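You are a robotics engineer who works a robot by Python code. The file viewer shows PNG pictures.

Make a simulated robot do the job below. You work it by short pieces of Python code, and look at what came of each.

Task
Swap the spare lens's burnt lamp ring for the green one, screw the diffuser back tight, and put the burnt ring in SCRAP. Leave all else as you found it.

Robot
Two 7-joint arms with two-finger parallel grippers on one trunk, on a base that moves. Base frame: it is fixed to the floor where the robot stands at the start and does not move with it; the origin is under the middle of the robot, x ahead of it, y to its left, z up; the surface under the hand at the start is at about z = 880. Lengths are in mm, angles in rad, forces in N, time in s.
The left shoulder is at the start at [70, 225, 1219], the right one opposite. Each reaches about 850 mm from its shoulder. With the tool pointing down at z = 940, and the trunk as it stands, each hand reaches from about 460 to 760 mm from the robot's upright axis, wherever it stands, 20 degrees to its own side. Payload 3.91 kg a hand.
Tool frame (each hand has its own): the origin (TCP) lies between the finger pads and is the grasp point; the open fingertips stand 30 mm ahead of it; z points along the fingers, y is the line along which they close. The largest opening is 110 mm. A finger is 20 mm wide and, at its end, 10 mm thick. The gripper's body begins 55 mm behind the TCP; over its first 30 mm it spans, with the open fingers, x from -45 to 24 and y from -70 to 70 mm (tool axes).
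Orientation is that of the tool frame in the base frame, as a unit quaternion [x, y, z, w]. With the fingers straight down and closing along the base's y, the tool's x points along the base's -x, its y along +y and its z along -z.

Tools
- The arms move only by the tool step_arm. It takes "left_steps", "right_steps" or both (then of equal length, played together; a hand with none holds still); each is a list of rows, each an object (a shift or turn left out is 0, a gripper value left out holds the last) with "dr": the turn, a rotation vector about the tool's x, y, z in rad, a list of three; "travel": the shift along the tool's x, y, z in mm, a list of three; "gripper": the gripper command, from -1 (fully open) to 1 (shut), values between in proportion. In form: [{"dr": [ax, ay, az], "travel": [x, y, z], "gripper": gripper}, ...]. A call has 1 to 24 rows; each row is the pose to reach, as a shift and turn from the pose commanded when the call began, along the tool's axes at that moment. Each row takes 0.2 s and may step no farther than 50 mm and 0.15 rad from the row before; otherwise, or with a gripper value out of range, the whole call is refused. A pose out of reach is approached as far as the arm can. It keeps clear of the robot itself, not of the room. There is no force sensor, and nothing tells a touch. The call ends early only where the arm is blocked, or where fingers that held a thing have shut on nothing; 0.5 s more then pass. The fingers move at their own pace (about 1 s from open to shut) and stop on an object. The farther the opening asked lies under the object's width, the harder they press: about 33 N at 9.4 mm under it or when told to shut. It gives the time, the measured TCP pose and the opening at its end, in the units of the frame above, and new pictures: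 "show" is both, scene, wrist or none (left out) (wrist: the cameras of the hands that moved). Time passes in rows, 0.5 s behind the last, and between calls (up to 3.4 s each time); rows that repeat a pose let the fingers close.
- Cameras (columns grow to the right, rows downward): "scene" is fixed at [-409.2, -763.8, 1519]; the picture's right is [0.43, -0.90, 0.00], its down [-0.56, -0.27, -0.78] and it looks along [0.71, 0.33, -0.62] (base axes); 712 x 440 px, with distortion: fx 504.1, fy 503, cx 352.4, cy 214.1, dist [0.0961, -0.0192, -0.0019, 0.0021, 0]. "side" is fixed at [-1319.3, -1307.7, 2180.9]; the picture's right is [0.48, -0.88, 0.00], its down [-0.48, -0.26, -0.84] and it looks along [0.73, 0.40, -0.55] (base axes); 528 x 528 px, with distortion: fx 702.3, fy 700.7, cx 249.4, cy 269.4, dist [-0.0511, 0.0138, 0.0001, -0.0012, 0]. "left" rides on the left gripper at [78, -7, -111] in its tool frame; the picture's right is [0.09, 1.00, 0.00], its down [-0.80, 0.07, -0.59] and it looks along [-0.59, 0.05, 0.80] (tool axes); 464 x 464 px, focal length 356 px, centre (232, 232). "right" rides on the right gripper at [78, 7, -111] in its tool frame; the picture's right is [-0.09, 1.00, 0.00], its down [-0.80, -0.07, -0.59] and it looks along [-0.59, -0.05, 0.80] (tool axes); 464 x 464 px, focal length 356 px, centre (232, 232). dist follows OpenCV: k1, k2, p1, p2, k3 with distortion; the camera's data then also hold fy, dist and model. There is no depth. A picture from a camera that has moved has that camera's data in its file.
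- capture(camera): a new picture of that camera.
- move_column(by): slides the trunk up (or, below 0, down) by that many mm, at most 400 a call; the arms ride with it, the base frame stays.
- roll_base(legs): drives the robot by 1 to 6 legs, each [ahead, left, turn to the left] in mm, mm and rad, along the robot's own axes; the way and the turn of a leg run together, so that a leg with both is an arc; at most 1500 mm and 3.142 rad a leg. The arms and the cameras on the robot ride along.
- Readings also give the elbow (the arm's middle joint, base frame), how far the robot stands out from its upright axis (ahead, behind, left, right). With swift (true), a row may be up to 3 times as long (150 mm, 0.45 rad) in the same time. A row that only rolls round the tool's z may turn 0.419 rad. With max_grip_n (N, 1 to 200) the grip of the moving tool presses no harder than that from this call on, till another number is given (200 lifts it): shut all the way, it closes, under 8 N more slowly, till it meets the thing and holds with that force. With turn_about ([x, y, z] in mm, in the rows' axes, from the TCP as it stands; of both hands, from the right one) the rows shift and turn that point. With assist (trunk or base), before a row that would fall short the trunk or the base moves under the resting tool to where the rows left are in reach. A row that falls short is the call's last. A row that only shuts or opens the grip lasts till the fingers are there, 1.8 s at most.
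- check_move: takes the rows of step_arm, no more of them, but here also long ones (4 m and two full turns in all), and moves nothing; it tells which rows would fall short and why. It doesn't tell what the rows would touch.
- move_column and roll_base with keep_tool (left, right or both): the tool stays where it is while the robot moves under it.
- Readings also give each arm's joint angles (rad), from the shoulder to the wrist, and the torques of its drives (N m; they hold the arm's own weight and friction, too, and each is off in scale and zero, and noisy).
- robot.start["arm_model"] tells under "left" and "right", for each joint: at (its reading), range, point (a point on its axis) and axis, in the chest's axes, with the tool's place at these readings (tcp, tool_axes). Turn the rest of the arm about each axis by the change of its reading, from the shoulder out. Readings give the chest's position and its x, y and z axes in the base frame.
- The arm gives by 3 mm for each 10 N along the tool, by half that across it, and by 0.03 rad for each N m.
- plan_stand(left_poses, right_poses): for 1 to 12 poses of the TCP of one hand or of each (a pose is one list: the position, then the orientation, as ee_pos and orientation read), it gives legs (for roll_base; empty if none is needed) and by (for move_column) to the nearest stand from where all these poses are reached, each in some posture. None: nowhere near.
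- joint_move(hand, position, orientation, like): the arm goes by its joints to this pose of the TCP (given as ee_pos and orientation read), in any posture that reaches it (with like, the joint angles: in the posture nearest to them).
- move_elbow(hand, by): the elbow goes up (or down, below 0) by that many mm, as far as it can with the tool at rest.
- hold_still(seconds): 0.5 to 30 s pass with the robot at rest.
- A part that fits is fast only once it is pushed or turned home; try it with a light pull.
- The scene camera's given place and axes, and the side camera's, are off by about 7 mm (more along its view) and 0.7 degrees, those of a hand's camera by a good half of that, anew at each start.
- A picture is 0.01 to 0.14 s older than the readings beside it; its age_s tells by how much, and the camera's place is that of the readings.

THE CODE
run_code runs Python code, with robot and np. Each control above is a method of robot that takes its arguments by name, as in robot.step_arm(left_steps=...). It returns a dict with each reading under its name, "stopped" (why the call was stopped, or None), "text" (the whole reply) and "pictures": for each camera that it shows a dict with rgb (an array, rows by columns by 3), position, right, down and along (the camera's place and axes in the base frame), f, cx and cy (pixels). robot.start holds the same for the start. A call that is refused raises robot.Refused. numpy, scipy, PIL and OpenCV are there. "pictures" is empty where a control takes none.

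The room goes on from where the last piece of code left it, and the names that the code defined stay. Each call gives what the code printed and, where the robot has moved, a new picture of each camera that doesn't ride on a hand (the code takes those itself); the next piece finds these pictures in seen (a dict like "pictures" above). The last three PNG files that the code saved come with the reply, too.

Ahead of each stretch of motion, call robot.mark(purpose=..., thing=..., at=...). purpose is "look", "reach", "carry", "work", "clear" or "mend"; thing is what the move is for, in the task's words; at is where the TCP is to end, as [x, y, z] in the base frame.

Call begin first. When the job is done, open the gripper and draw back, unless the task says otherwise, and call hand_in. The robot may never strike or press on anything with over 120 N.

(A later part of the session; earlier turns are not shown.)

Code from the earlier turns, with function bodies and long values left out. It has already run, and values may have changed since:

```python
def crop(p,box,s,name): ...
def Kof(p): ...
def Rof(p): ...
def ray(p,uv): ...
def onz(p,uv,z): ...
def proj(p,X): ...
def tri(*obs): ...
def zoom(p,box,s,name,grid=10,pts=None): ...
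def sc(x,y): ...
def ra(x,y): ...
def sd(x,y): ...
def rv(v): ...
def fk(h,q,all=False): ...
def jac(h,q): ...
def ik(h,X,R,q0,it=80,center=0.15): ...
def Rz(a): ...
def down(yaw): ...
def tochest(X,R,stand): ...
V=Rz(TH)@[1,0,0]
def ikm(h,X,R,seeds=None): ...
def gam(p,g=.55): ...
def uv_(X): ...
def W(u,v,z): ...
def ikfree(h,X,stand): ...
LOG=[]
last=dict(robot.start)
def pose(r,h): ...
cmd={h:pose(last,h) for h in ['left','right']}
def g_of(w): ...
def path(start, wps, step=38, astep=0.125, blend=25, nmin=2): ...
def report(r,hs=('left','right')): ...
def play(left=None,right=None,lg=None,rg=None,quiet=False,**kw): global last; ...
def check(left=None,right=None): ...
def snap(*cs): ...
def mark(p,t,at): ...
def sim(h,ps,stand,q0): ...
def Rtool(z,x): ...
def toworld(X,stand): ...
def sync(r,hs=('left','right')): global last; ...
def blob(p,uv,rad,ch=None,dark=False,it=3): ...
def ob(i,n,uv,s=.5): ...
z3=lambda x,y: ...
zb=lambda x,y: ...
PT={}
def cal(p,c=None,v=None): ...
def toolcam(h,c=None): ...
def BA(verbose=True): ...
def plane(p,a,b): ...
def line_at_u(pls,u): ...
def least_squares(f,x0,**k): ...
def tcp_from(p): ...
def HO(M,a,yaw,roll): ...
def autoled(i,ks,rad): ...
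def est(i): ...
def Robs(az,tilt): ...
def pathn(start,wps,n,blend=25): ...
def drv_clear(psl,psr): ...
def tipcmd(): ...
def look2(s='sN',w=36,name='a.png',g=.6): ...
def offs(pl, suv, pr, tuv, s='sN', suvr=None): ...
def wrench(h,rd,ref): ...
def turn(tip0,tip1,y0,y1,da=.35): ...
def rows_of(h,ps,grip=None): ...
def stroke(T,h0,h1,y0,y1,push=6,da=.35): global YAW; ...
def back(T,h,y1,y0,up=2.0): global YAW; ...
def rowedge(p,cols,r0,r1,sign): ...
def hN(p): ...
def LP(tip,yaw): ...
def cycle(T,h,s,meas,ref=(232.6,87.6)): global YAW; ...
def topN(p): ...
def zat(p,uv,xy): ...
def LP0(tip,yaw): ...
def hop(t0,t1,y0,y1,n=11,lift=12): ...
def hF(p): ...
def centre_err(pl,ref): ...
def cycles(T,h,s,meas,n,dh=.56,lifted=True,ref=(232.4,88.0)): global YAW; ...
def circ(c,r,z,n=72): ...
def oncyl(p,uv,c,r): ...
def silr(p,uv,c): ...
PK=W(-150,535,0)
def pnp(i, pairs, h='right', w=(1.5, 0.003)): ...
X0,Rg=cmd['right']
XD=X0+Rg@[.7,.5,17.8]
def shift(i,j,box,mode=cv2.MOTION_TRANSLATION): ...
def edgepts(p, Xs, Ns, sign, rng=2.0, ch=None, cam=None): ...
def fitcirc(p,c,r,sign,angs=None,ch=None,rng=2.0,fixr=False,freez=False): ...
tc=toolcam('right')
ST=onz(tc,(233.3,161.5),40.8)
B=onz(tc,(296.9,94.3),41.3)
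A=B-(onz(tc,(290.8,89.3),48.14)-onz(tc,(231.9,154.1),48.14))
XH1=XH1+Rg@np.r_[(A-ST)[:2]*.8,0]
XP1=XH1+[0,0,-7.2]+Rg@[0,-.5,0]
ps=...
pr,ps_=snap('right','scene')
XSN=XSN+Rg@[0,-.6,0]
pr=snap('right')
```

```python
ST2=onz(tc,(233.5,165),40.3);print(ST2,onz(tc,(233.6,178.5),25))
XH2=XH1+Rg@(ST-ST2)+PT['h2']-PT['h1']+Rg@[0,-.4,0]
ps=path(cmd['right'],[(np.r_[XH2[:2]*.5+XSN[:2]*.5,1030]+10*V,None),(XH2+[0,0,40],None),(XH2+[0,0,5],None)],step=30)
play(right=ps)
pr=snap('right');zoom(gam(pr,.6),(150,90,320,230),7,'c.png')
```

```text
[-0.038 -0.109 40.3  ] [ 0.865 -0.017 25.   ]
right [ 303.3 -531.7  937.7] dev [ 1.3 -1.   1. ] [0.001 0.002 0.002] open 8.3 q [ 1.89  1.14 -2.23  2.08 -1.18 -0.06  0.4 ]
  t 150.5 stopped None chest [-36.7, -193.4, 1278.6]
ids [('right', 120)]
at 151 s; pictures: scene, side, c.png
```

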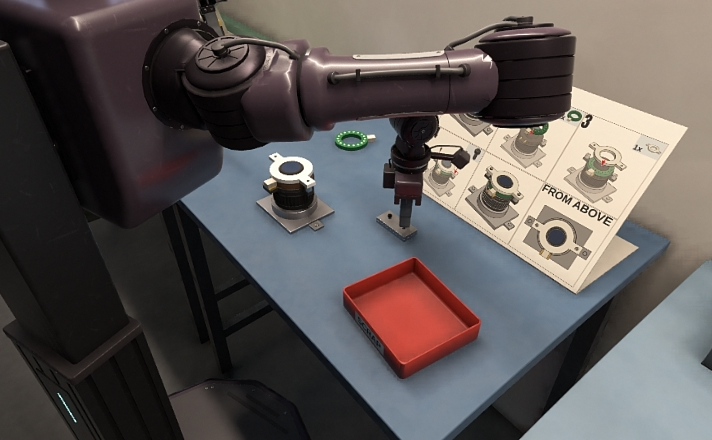

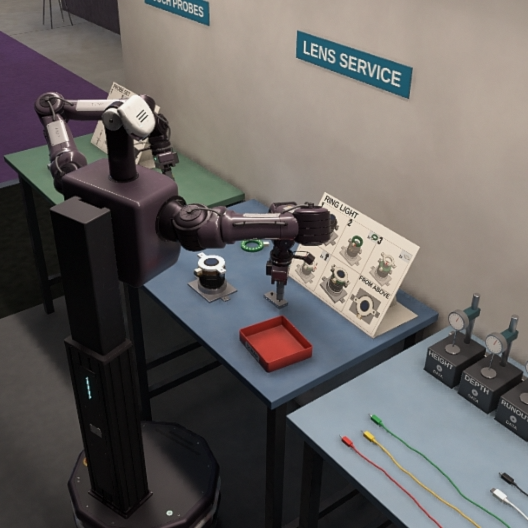

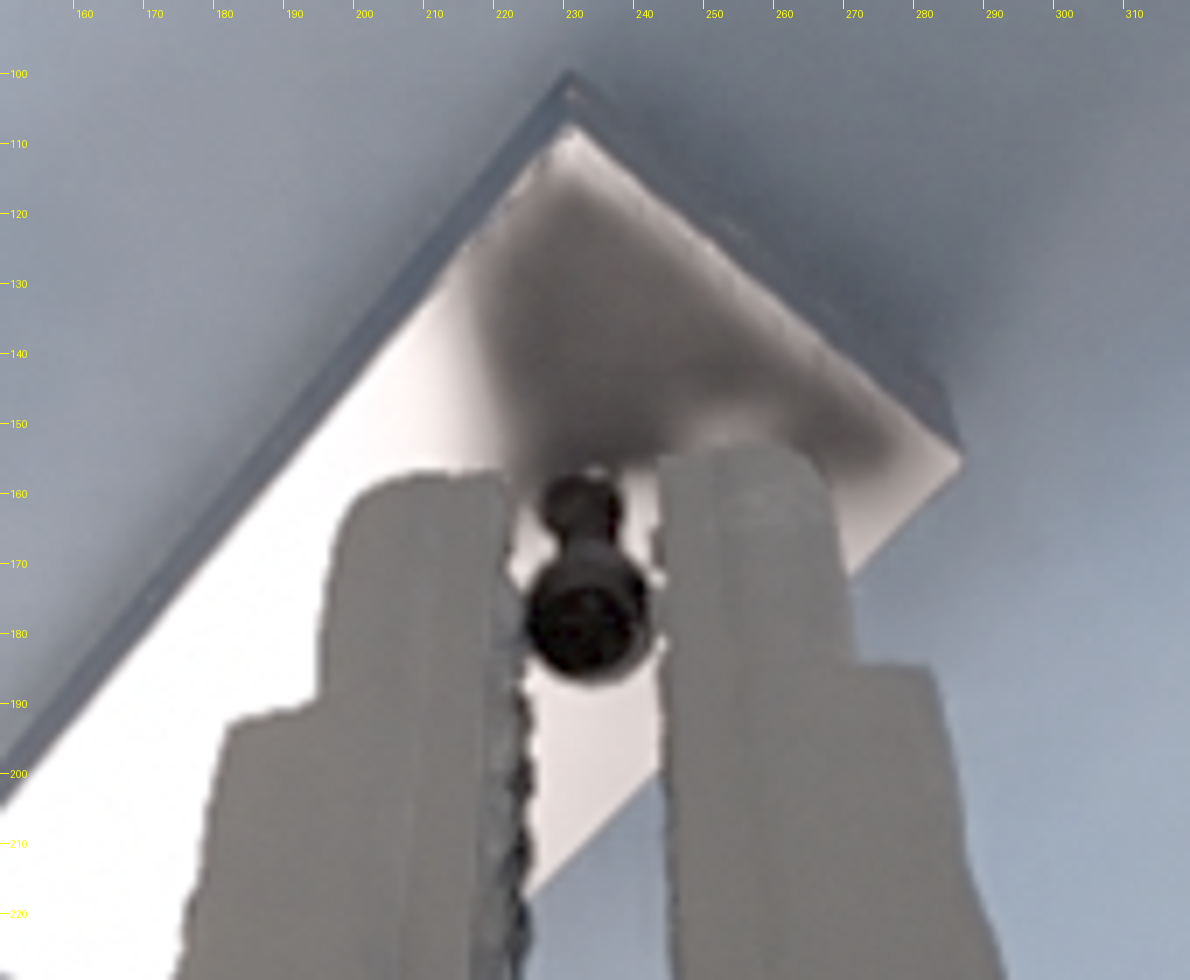

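```python
d=onz(tc,(232.6,162.3),45.1)-ST2;print(d)
XH2=XH2+Rg@np.r_[d[:2]*.5,0]
play(right=[(XH2+[0,0,z],Rg) for z in (2.5,0,-2.5,-5,-7)])
pr=snap('right');zoom(gam(pr,.6),(180,100,300,200),7,'c.png');print(shift(120,pr['id'],(227,180,241,190)))
```

```text
[-0.838 -0.503  4.8  ]
right [ 301.4 -530.   927.5] dev [-0.7  0.2  2.8] [ 0.    -0.003  0.002] open 8.3 q [ 1.8   1.15 -2.17  2.07 -1.18 -0.1   0.39]
  t 151.8 stopped None chest [-35.7, -192.7, 1281.5]
ids [('right', 121)]
[-0.   -0.01]
at 152 s; pictures: scene, side, c.png
```

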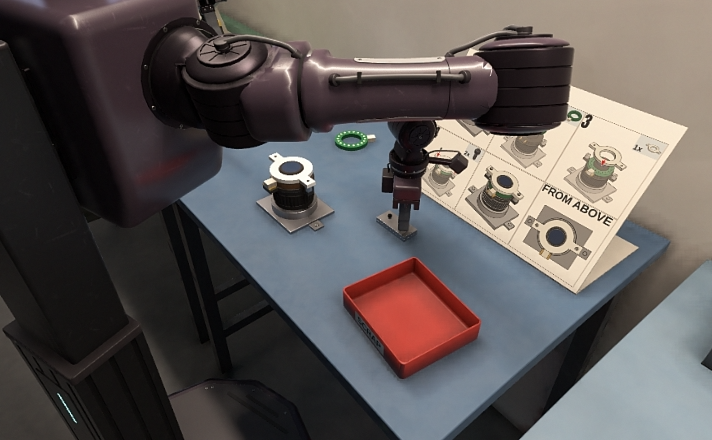

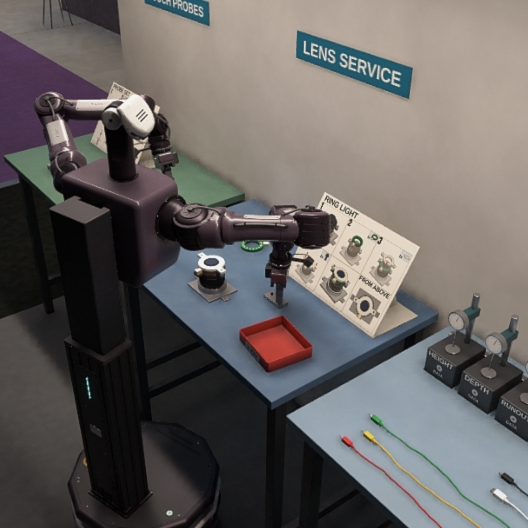

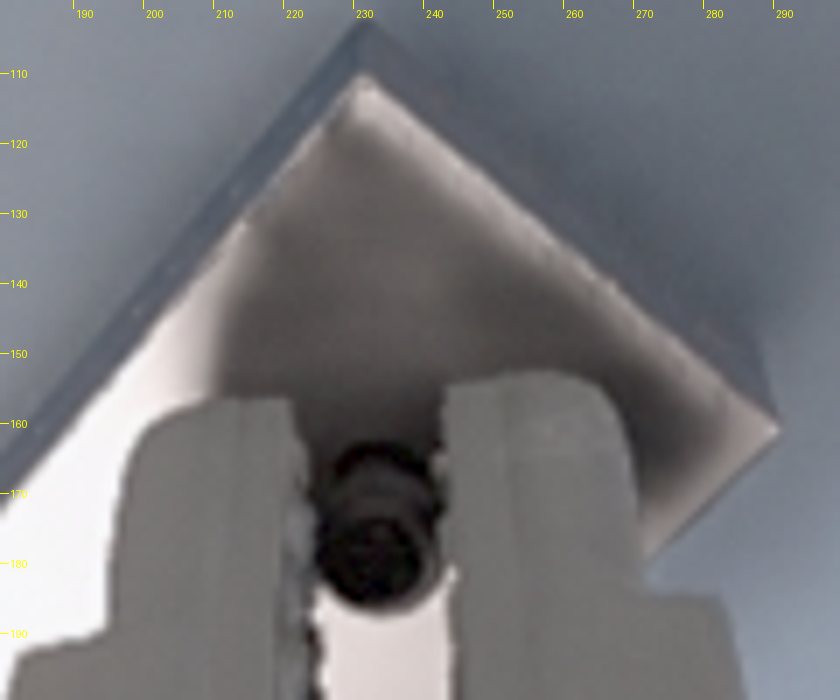

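```python
A0,B0,H0=onz(tc,(231.3,107.3),45.1),onz(tc,(287.3,155.5),45.1),onz(tc,(232.6,162.3),45.1);print(np.linalg.norm(A0-B0))
for z in (33,35,37,39):
    A,B=onz(tc,(231.4,110),z),onz(tc,(291,161),z);print(z,np.linalg.norm(A-B),H0+(A+B-A0-B0)/2,onz(tc,(233.6,168),z))
print(tcp_from(120)[0],tcp_from(121)[0],wrench('right',last,LOG[120]['read']))
pr=snap('right');im=np.concatenate([gam(LOG[i],.7)[80:280,110:310] for i in (120,pr['id'])],1);zoom(im,(0,0,400,200),4.5,'a.png',grid=0)
```

```text
35.405144515347295
33 35.16005097189739 [ 1.832 -0.377 33.   ] [ 1.983  0.096 33.   ]
35 35.63540126291254 [ 1.035 -0.272 35.   ] [ 1.001  0.016 35.   ]
37 36.11075155392766 [ 0.238 -0.167 37.   ] [ 0.018 -0.063 37.   ]
39 36.58610184494281 [-0.559 -0.061 39.   ] [-0.964 -0.143 39.   ]
[ 303.046 -532.377  937.848] [ 302.148 -529.27   928.391] (array([0.149, 0.116, 4.977]), array([ 0.33,  0.03, -0.06]))
ids [('right', 122)]
at 152 s; pictures: a.png
```

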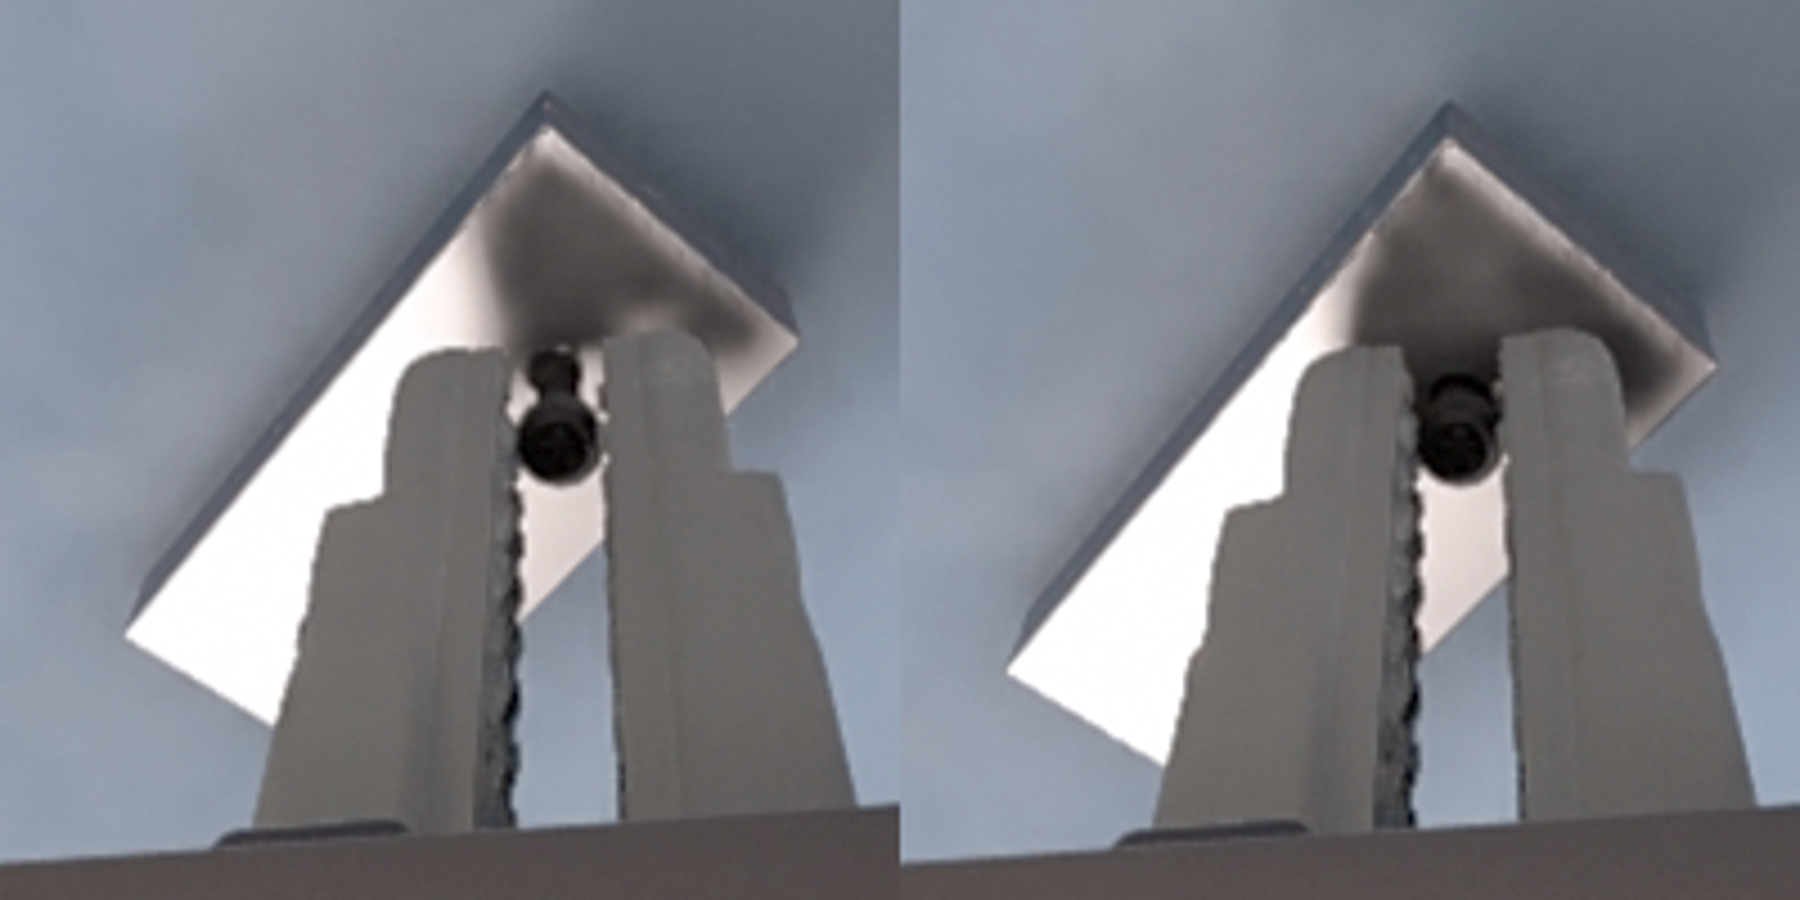

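```python
D0=onz(tc,(137.3,220.7),45.1)
for z in (33,35,37): print(z,np.linalg.norm(onz(tc,(133.2,228.6),z)-onz(tc,(291,161),z))-np.linalg.norm(D0-B0))
XP2=XH2+[0,0,-8]+Rg@[.6,0,0]
play(right=[(XP2,Rg)])
pr=snap('right');im=np.concatenate([gam(LOG[i],.7)[80:280,110:310] for i in (122,pr['id'])],1);zoom(im,(0,0,400,200),4.5,'a.png',grid=0)
print(shift(122,pr['id'],(275,145,298,175)),shift(122,pr['id'],(126,215,150,240)),shift(122,pr['id'],(227,180,241,190)),wrench('right',last,LOG[120]['read']))
```

```text
33 -1.2914944511272637
35 -0.1298049472453897
37 1.0318845566364985
right [ 301.5 -530.   927.4] dev [-0.8  0.8  3.7] [0.001 0.002 0.002] open 8.3 q [ 1.8   1.15 -2.17  2.06 -1.18 -0.1   0.39]
  t 152.1 stopped None chest [-35.7, -192.6, 1281.5]
ids [('right', 123)]
[ 0.06 -0.12] [-0.06  0.04] [ 0.02 -0.  ] (array([-1.276,  1.748,  7.501]), array([ 0.42, -0.41, -0.08]))
at 152 s; pictures: scene, side, a.png
```

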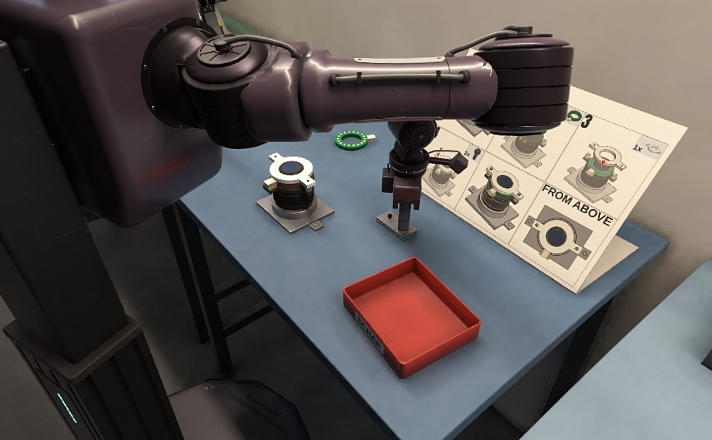

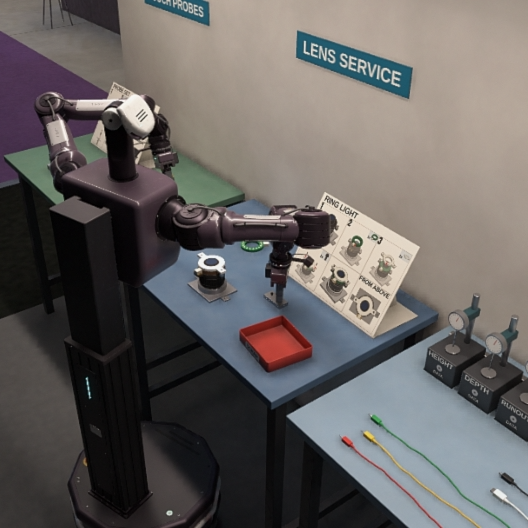

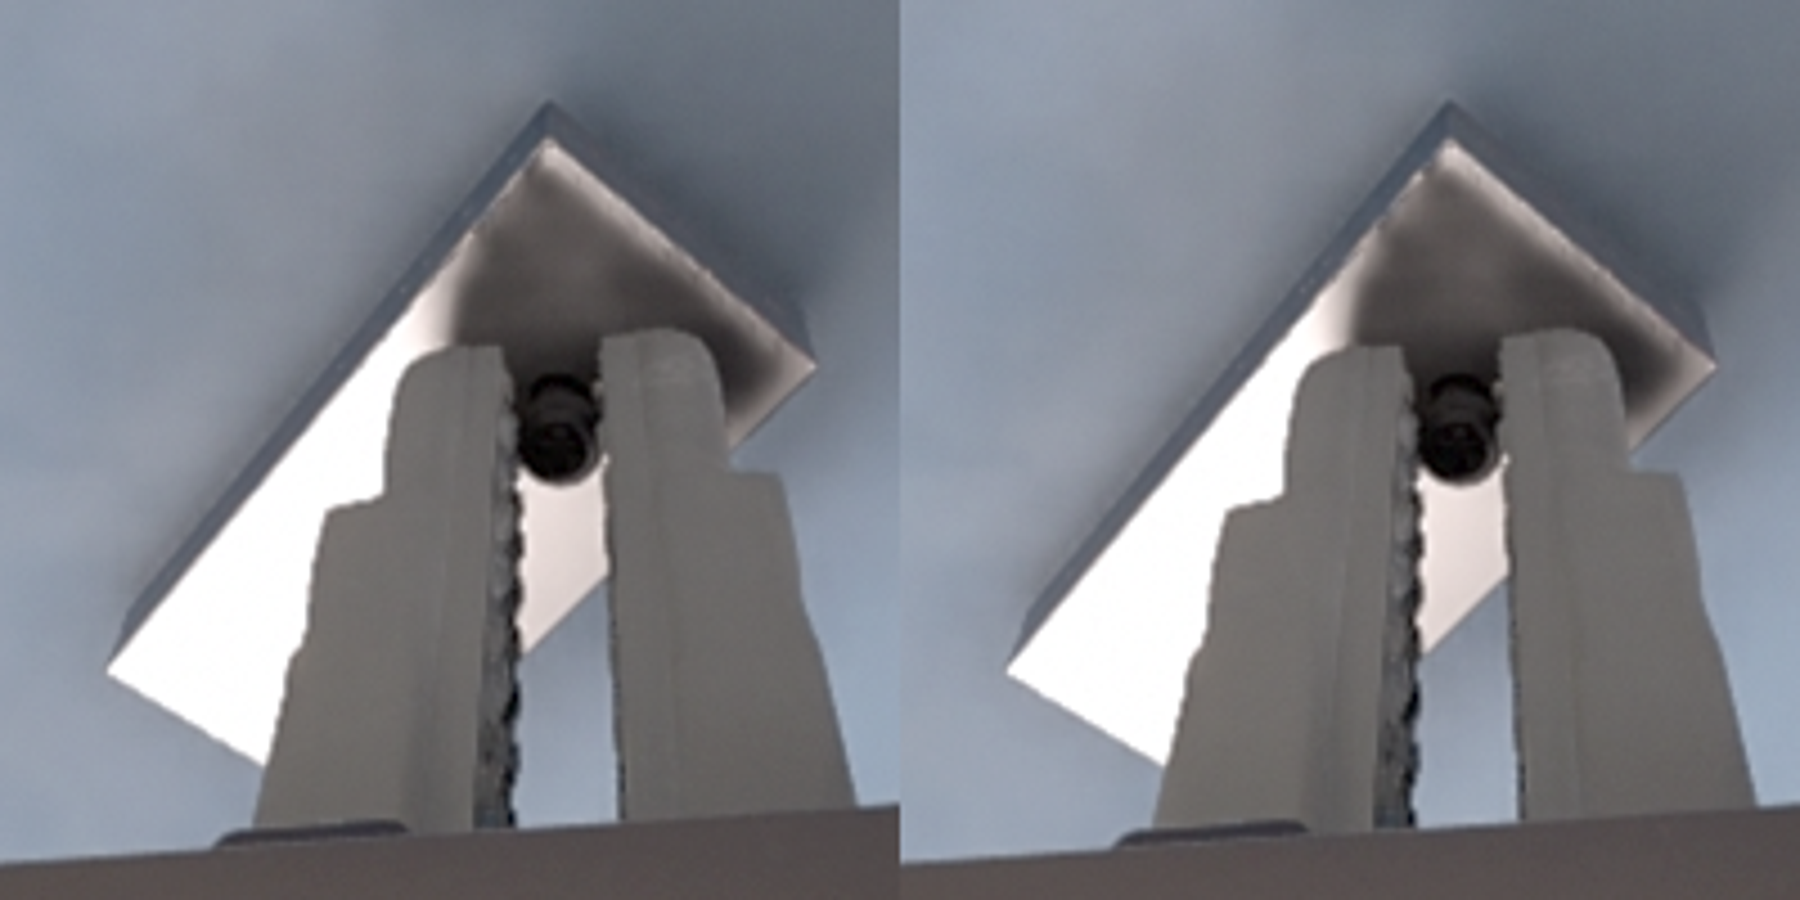

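```python
XP2=XH2+[0,0,-5.5]+Rg@[.3,0,0]
play(right=[(XP2,Rg),(XP2,Rg)],rg=[0,18])
pr=snap('right');ID2=pr['id'];zoom(gam(pr,.6),(150,100,310,260),5,'b.png')
XA=np.r_[XD[:2],1019]
ps=path(cmd['right'],[(XP2+[0,0,50],None),(np.r_[XA[:2]*.55+XP2[:2]*.45,1042],None),(XA+[0,0,22],None),(XA,None)],step=32,blend=18)
for p in ps:print(uv_(p[0]).round())
mark('reach','diffuser',XD);play(right=ps,rg=[18,18]+[98]*(len(ps)-2))
pr,ps_=snap('right','scene');zoom(pr,(0,0,464,300),2.5,'c.png',grid=20);zoom(gam(ps_,.8),(365,195,425,250),12,'a.png')
def lenspos(i,z):
    g=fitcirc(i,[0,0,z-3.7],18.9,-1,ch=[-1,0,1],freez=True);h=fitcirc(i,[0,0,z],25.05,1,freez=True)
    print('glass',g,'hole',h);return g[0],h[0]
lenspos(98,41);lenspos(101,22.8);g,h=lenspos(pr['id'],39)
```

```text
right [ 304.  -530.2  927.1] dev [1.8 0.3 0.9] [0.003 0.    0.002] open 17.9 q [ 1.8   1.14 -2.17  2.06 -1.18 -0.09  0.39]
  t 153.2 stopped None chest [-36.4, -193.3, 1279.3]
ids [('right', 124)]
[-354.  497.  944.]
[-351.  496.  971.]
[-334.  486.  988.]
[-312.  473. 1001.]
[-290.  459. 1014.]
[-268.  446. 1028.]
[-245.  433. 1039.]
[-221.  418. 1042.]
[-196.  403. 1041.]
[-171.  388. 1041.]
[-154.  378. 1032.]
[-154.  378. 1019.]
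right [ 278.6 -300.1 1019.7] dev [ 0.6 -1.4  0.7] [ 0.     0.    -0.001] open 98.4 q [ 1.96  0.44 -1.92  2.24 -1.22  0.16  1.29]
  t 156.6 stopped None chest [-35.2, -192.3, 1278.6]
ids [('right', 125), ('scene', 126)]
glass (array([ 0.707,  0.676, 37.397]), 18.9, 0.013) hole (array([ 0.444,  0.654, 40.968]), 25.05, 0.013)
glass (array([ 0.991,  0.787, 18.83 ]), 18.9, 0.088) hole (array([ 0.474,  0.058, 22.674]), 25.05, 0.014)
glass (array([-1.257,  0.708, 35.698]), 18.9, 0.07) hole (array([-1.693,  0.135, 39.309]), 25.05, 0.023)
at 157 s; pictures: scene, side, b.png, c.png, a.png
```

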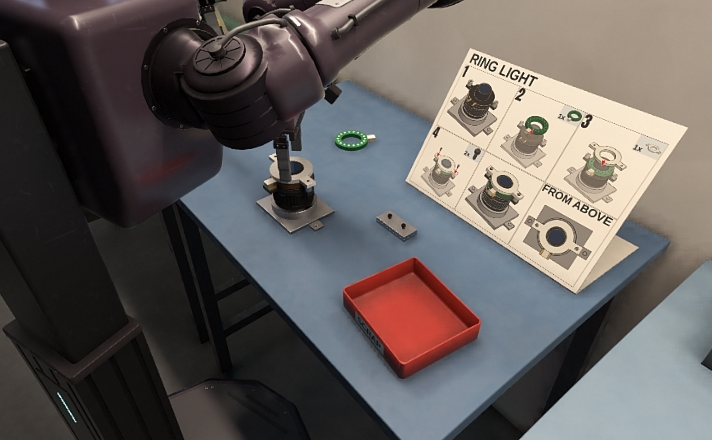

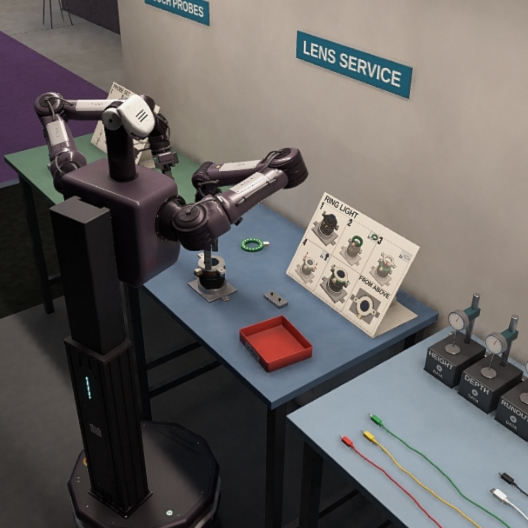

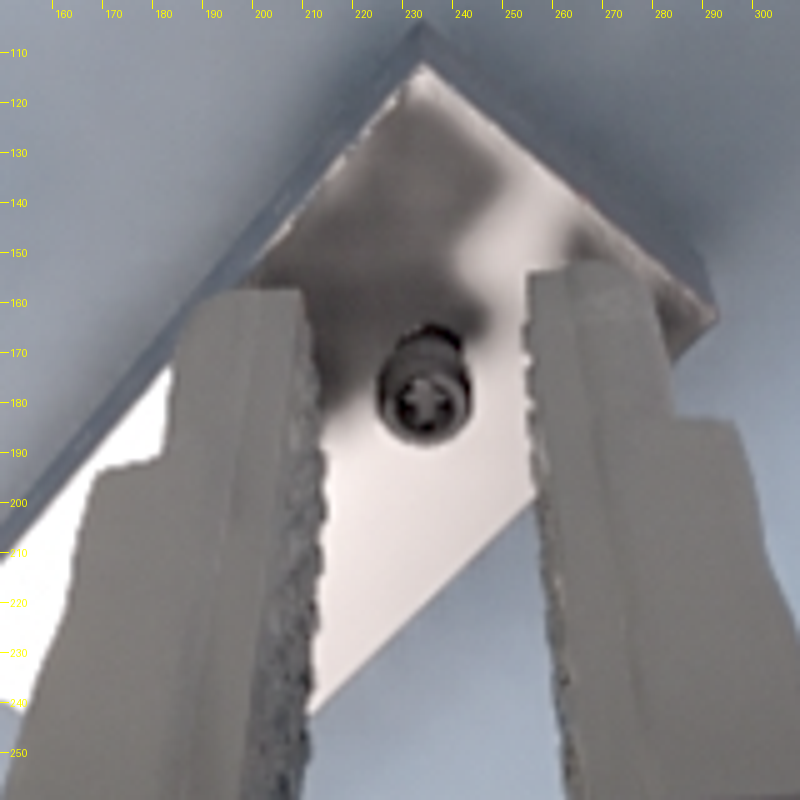

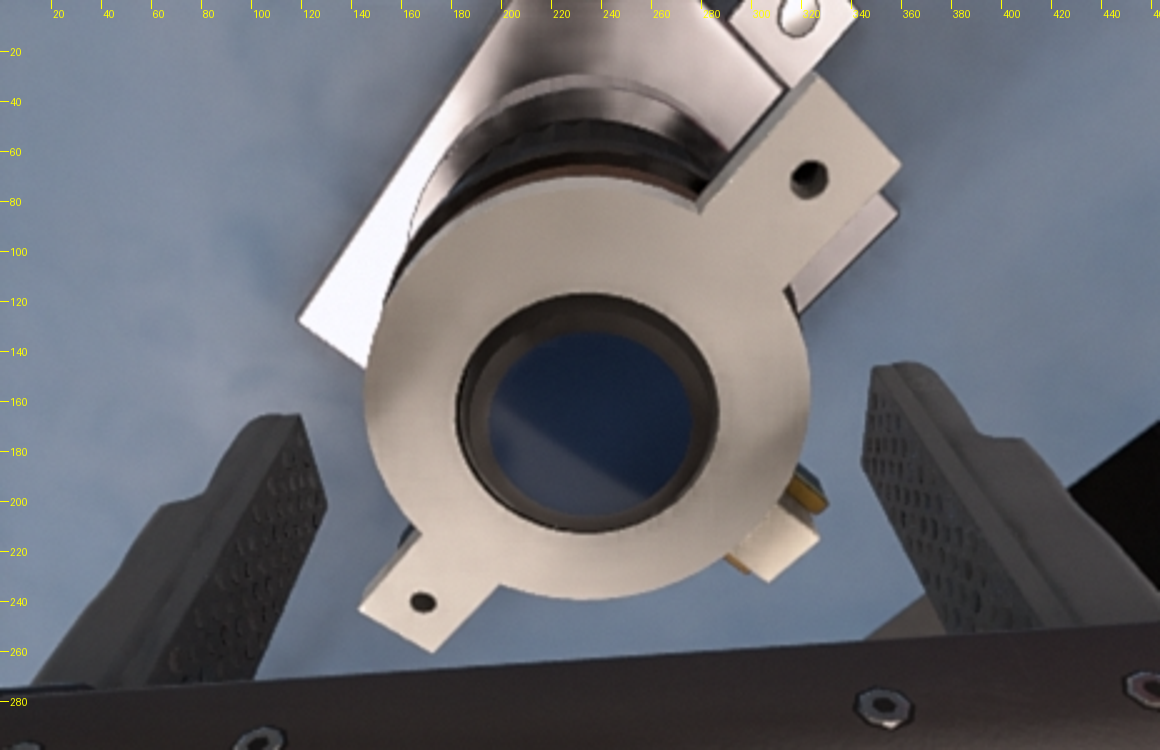

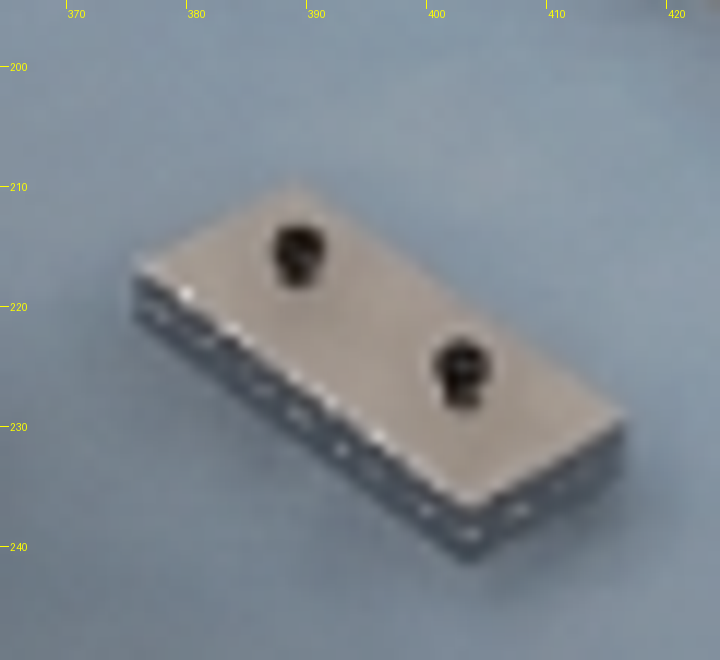

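```python
XD=XA+Rg@[-1.6,.7,16.5]
ps=path(cmd['right'],[(XD,Rg)],nmin=3)
play(right=ps+[ps[-1]],rg=[98]*len(ps)+[0],max_grip_n=25)
pr=snap('right');IDD=pr['id'];ra_=dict(last);g,h=lenspos(IDD,22.8)
XD=XD+Rg@[g[0]-.3-h[0],g[1]-h[1],0]*.7
mark('carry','diffuser',PK+[0,0,912])
play(right=[(XD+[0,0,z],Rg) for z in (1.5,4)])
pl,pr=snap('left','right');g,h=lenspos(pr['id'],24.5);print(wrench('right',last,ra_))
zoom(pl,(20,0,250,170),4,'b.png',grid=20);zoom(pr,(0,0,464,300),2.5,'c.png',grid=20)
```

```text
right [ 278.  -296.5 1002.1] dev [ 1.3  0.9 -0.4] [-0.005  0.003  0.002] open 80.2 q [ 1.92  0.42 -1.95  2.23 -1.2   0.12  1.28]
  t 158.7 stopped None chest [-35.4, -192.2, 1278.6]
ids [('right', 127)]
glass (array([ 1.922, -0.235, 18.616]), 18.9, 0.052) hole (array([ 1.287, -0.003, 22.328]), 25.05, 0.018)
right [ 277.6 -296.4 1006.2] dev [ 0.6  1.2 -0.3] [-0.003  0.002  0.   ] open 80.2 q [ 1.93  0.43 -1.94  2.23 -1.21  0.13  1.29]
  t 159.6 stopped None chest [-35.2, -192.2, 1278.6]
ids [('left', 128), ('right', 129)]
glass (array([ 1.661, -0.384, 22.555]), 18.9, 0.048) hole (array([ 1.117, -0.007, 22.653]), 25.05, 0.003)
(array([-0.019, -1.259,  0.301]), array([-0.16,  0.17,  0.01]))
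at 160 s; pictures: scene, side, b.png, c.png
```

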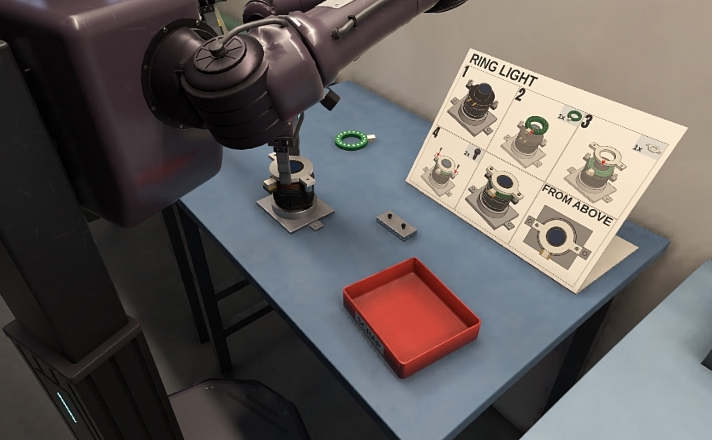

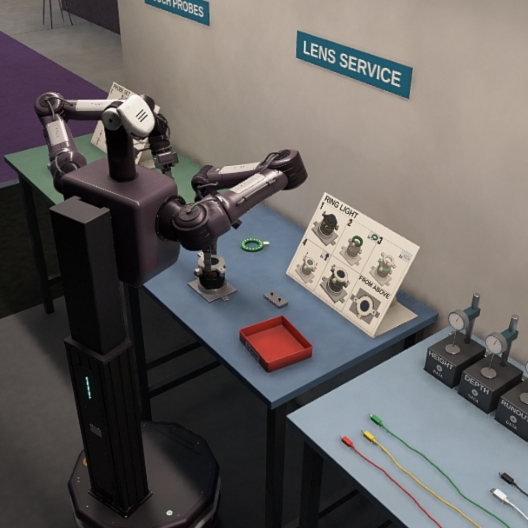

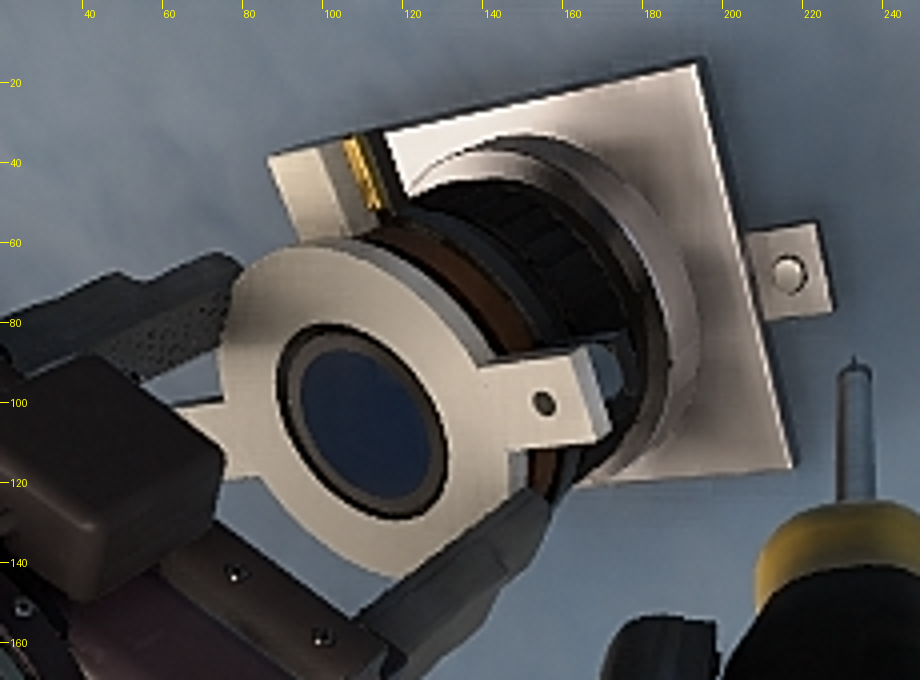

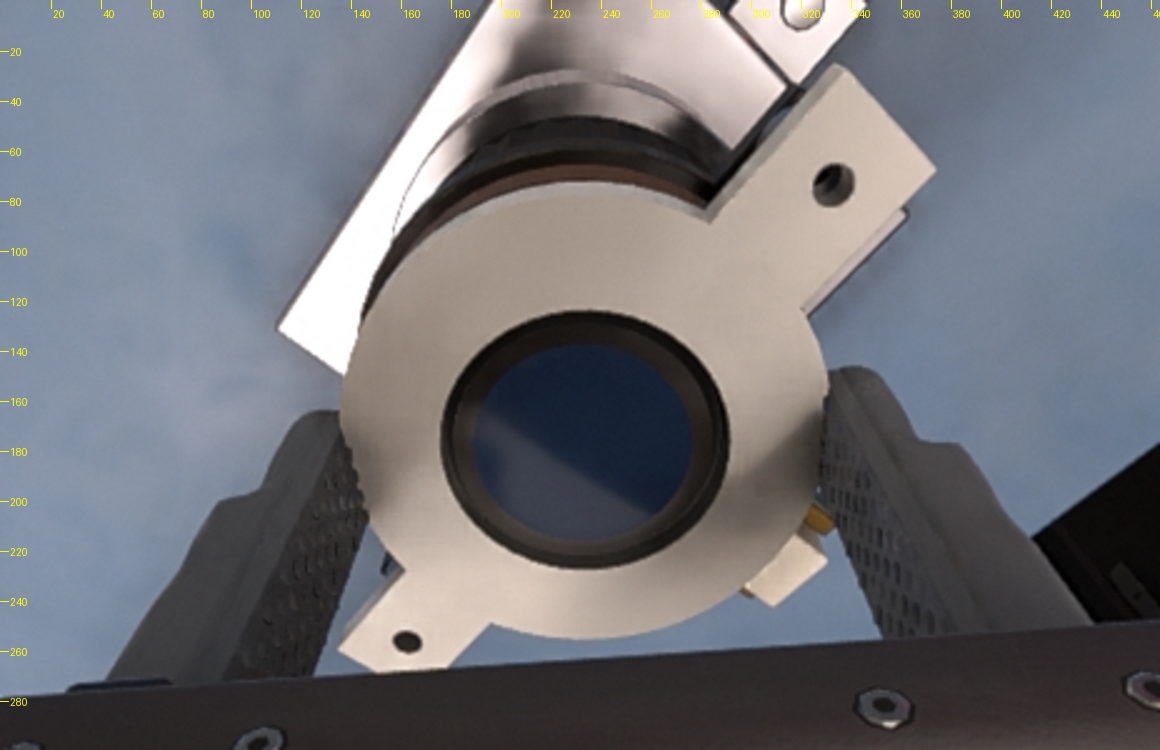

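```python
pr=snap('right');g,h=lenspos(pr['id'],24.5)
if h[2]<23:
    play(right=[(XD+[0,0,z]+Rg@[0,-.2,0],Rg) for z in (7,11,16,21,25)])
    pl,pr=snap('left','right');IDU=pr['id']
    print(fitcirc(pr,[1,0,22.6],25.05,1,freez=True),fitcirc(pr,[1,0,43.5],18.9,-1,np.r_[80:281:5],ch=[-1,0,1],fixr=True))
    zoom(pl,(20,0,250,170),4,'b.png',grid=20);zoom(pr,(0,0,464,300),2.5,'c.png',grid=20)
```

```text
ids [('right', 130)]
glass (array([ 1.657, -0.363, 22.564]), 18.9, 0.048) hole (array([ 1.104, -0.008, 22.681]), 25.05, 0.005)
right [ 278.1 -298.6 1026.5] dev [ 0.9 -1.1 -1. ] [-0.003  0.002  0.   ] open 80.2 q [ 1.97  0.44 -1.9   2.25 -1.24  0.19  1.3 ]
  t 161.0 stopped None chest [-35.2, -192.2, 1278.6]
ids [('left', 131), ('right', 132)]
(array([ 1.195,  0.017, 22.382]), 25.05, 0.013) (array([ 1.468, -0.602, 43.5  ]), 18.9, 0.097)
at 161 s; pictures: scene, side, b.png, c.png
```

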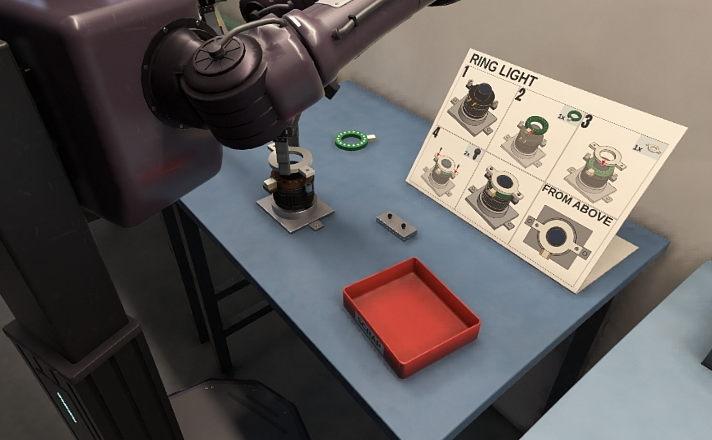

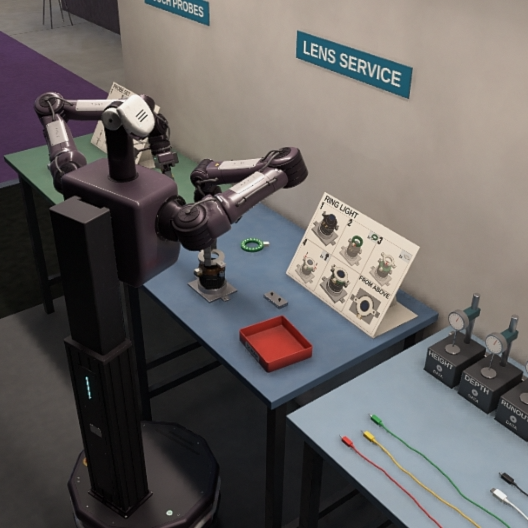

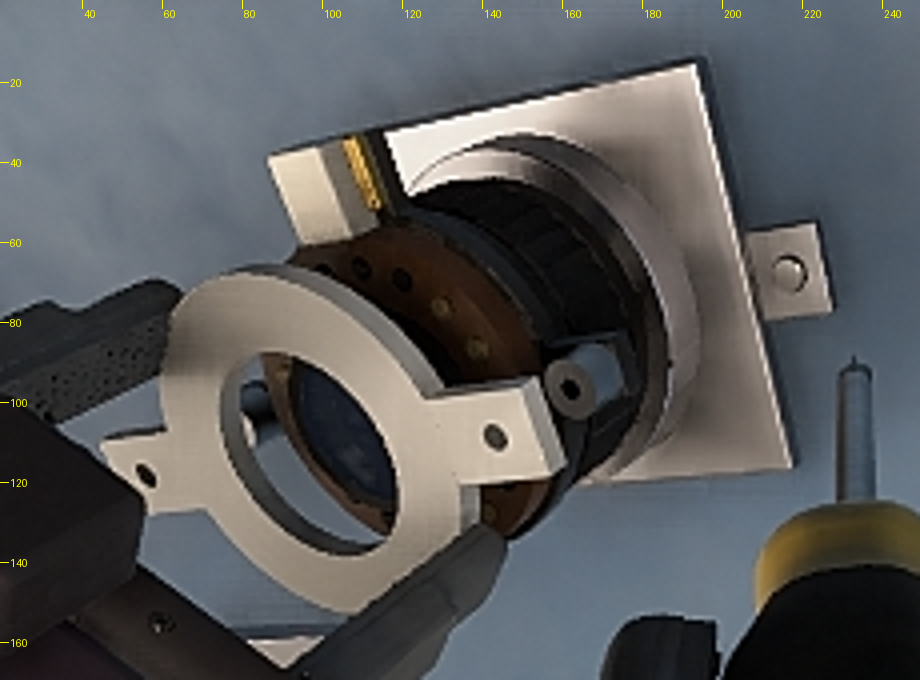

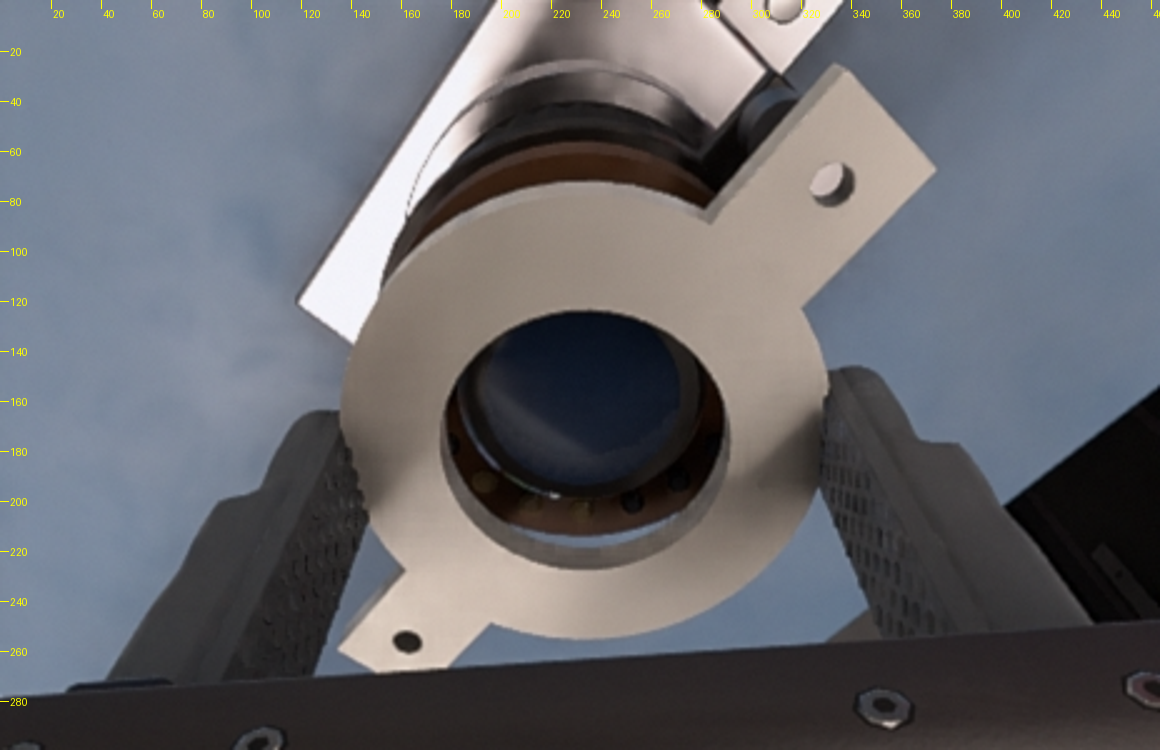

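```python
XDU=cmd['right'][0].copy();XK=PK+[0,0,910.8]
ps=path(cmd['right'],[(PK-45*V+[0,0,1032],None),(PK+[0,0,985],None),(XK+[0,0,6],None)],step=30)+[(XK+[0,0,2],Rg),(XK,Rg)]
ra_=dict(last);play(right=ps)
pr,ps_=snap('right','scene');print(fitcirc(pr,[1,0,22.6],25.05,1,np.r_[-80:81:5],freez=True),tcp_from(pr)[0],last['right_joint torques'])
zoom(pr,(0,0,464,300),2,'c.png',grid=20);zoom(ps_,(290,120,410,220),8,'a.png')
```

```text
right [ 422.1 -361.7  911.1] dev [-0.  -0.4  0.3] [0.    0.    0.002] open 80.2 q [ 1.74  0.4  -2.16  1.65 -1.04  0.12  0.75]
  t 163.7 stopped None chest [-34.3, -192.7, 1280.6]
ids [('right', 133), ('scene', 134)]
(array([ 1.176,  0.007, 22.661]), 25.05, 0.01) [ 422.613 -362.629  911.277] [15.74, 0.06, 6.44, -2.13, 0.12, 0.07, 0.07]
at 164 s; pictures: scene, side, c.png, a.png
```

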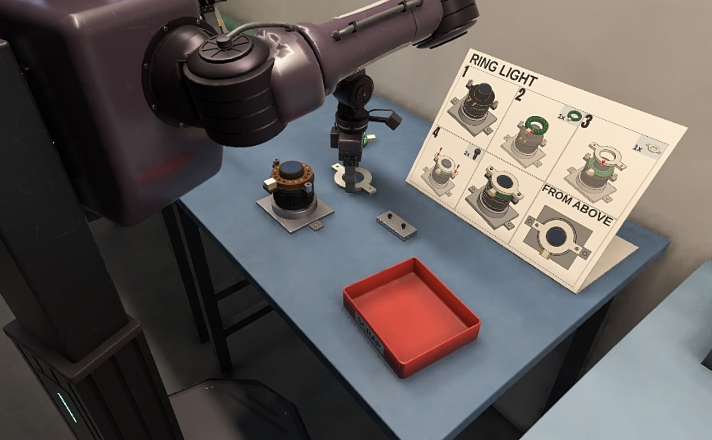

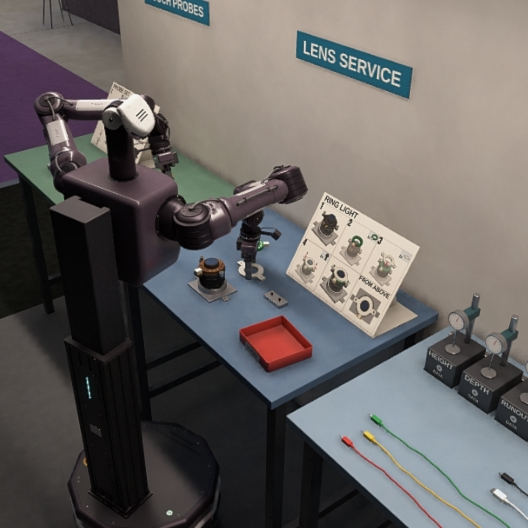

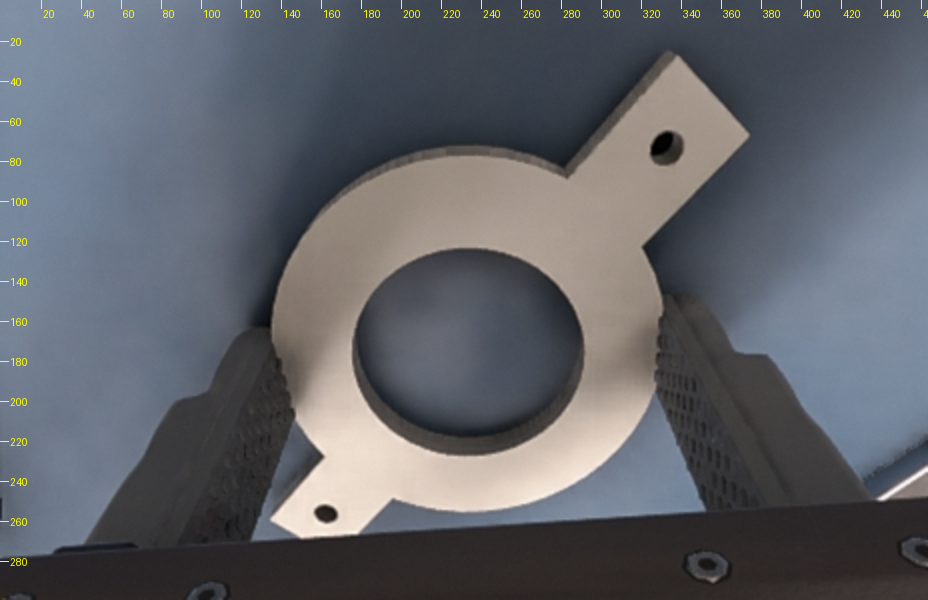

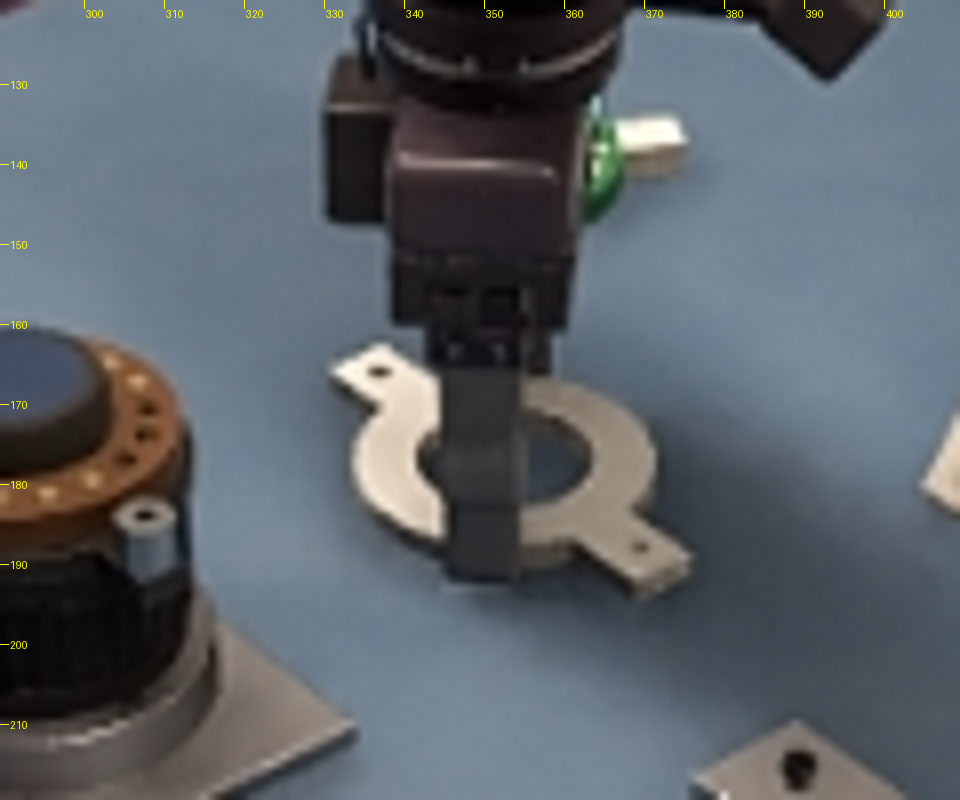

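```python
play(right=[(XK,Rg)],rg=98,quiet=True)
pr=snap('right');IDK=pr['id'];print(fitcirc(pr,[1,0,23],25.05,1,np.r_[-100:101:5],freez=True))
XA=np.r_[XD[:2]+(Rg@[1.2,-.3,0])[:2],1008]
ps=path(cmd['right'],[(PK+[0,0,985],None),(PK-55*V+[0,0,1034],None),(XA+[0,0,26],None),(XA,None)],step=36,blend=20)
mark('reach','burnt ring',np.r_[XA[:2],991]);play(right=ps)
pl,pr=snap('left','right');IDR=pr['id']
print(fitcirc(pr,[0,0,24.3],18.9,-1,ch=[-1,0,1],freez=True))
zoom(pl,(20,0,250,170),4,'b.png',grid=20);zoom(gam(pr,.7),(0,0,464,300),3,'c.png',grid=20)
```

```text
ids [('right', 135)]
(array([ 1.225, -0.021, 23.895]), 25.05, 0.012)
right [ 276.8 -300.4 1009.5] dev [-0.9 -1.8  1.5] [0.001 0.002 0.002] open 98.3 q [ 1.93  0.44 -1.94  2.24 -1.21  0.13  1.28]
  t 166.8 stopped None chest [-34.5, -192.6, 1280.3]
ids [('left', 136), ('right', 137)]
(array([-0.244, -1.158, 25.496]), 18.9, 0.05)
at 167 s; pictures: scene, side, b.png, c.png
```

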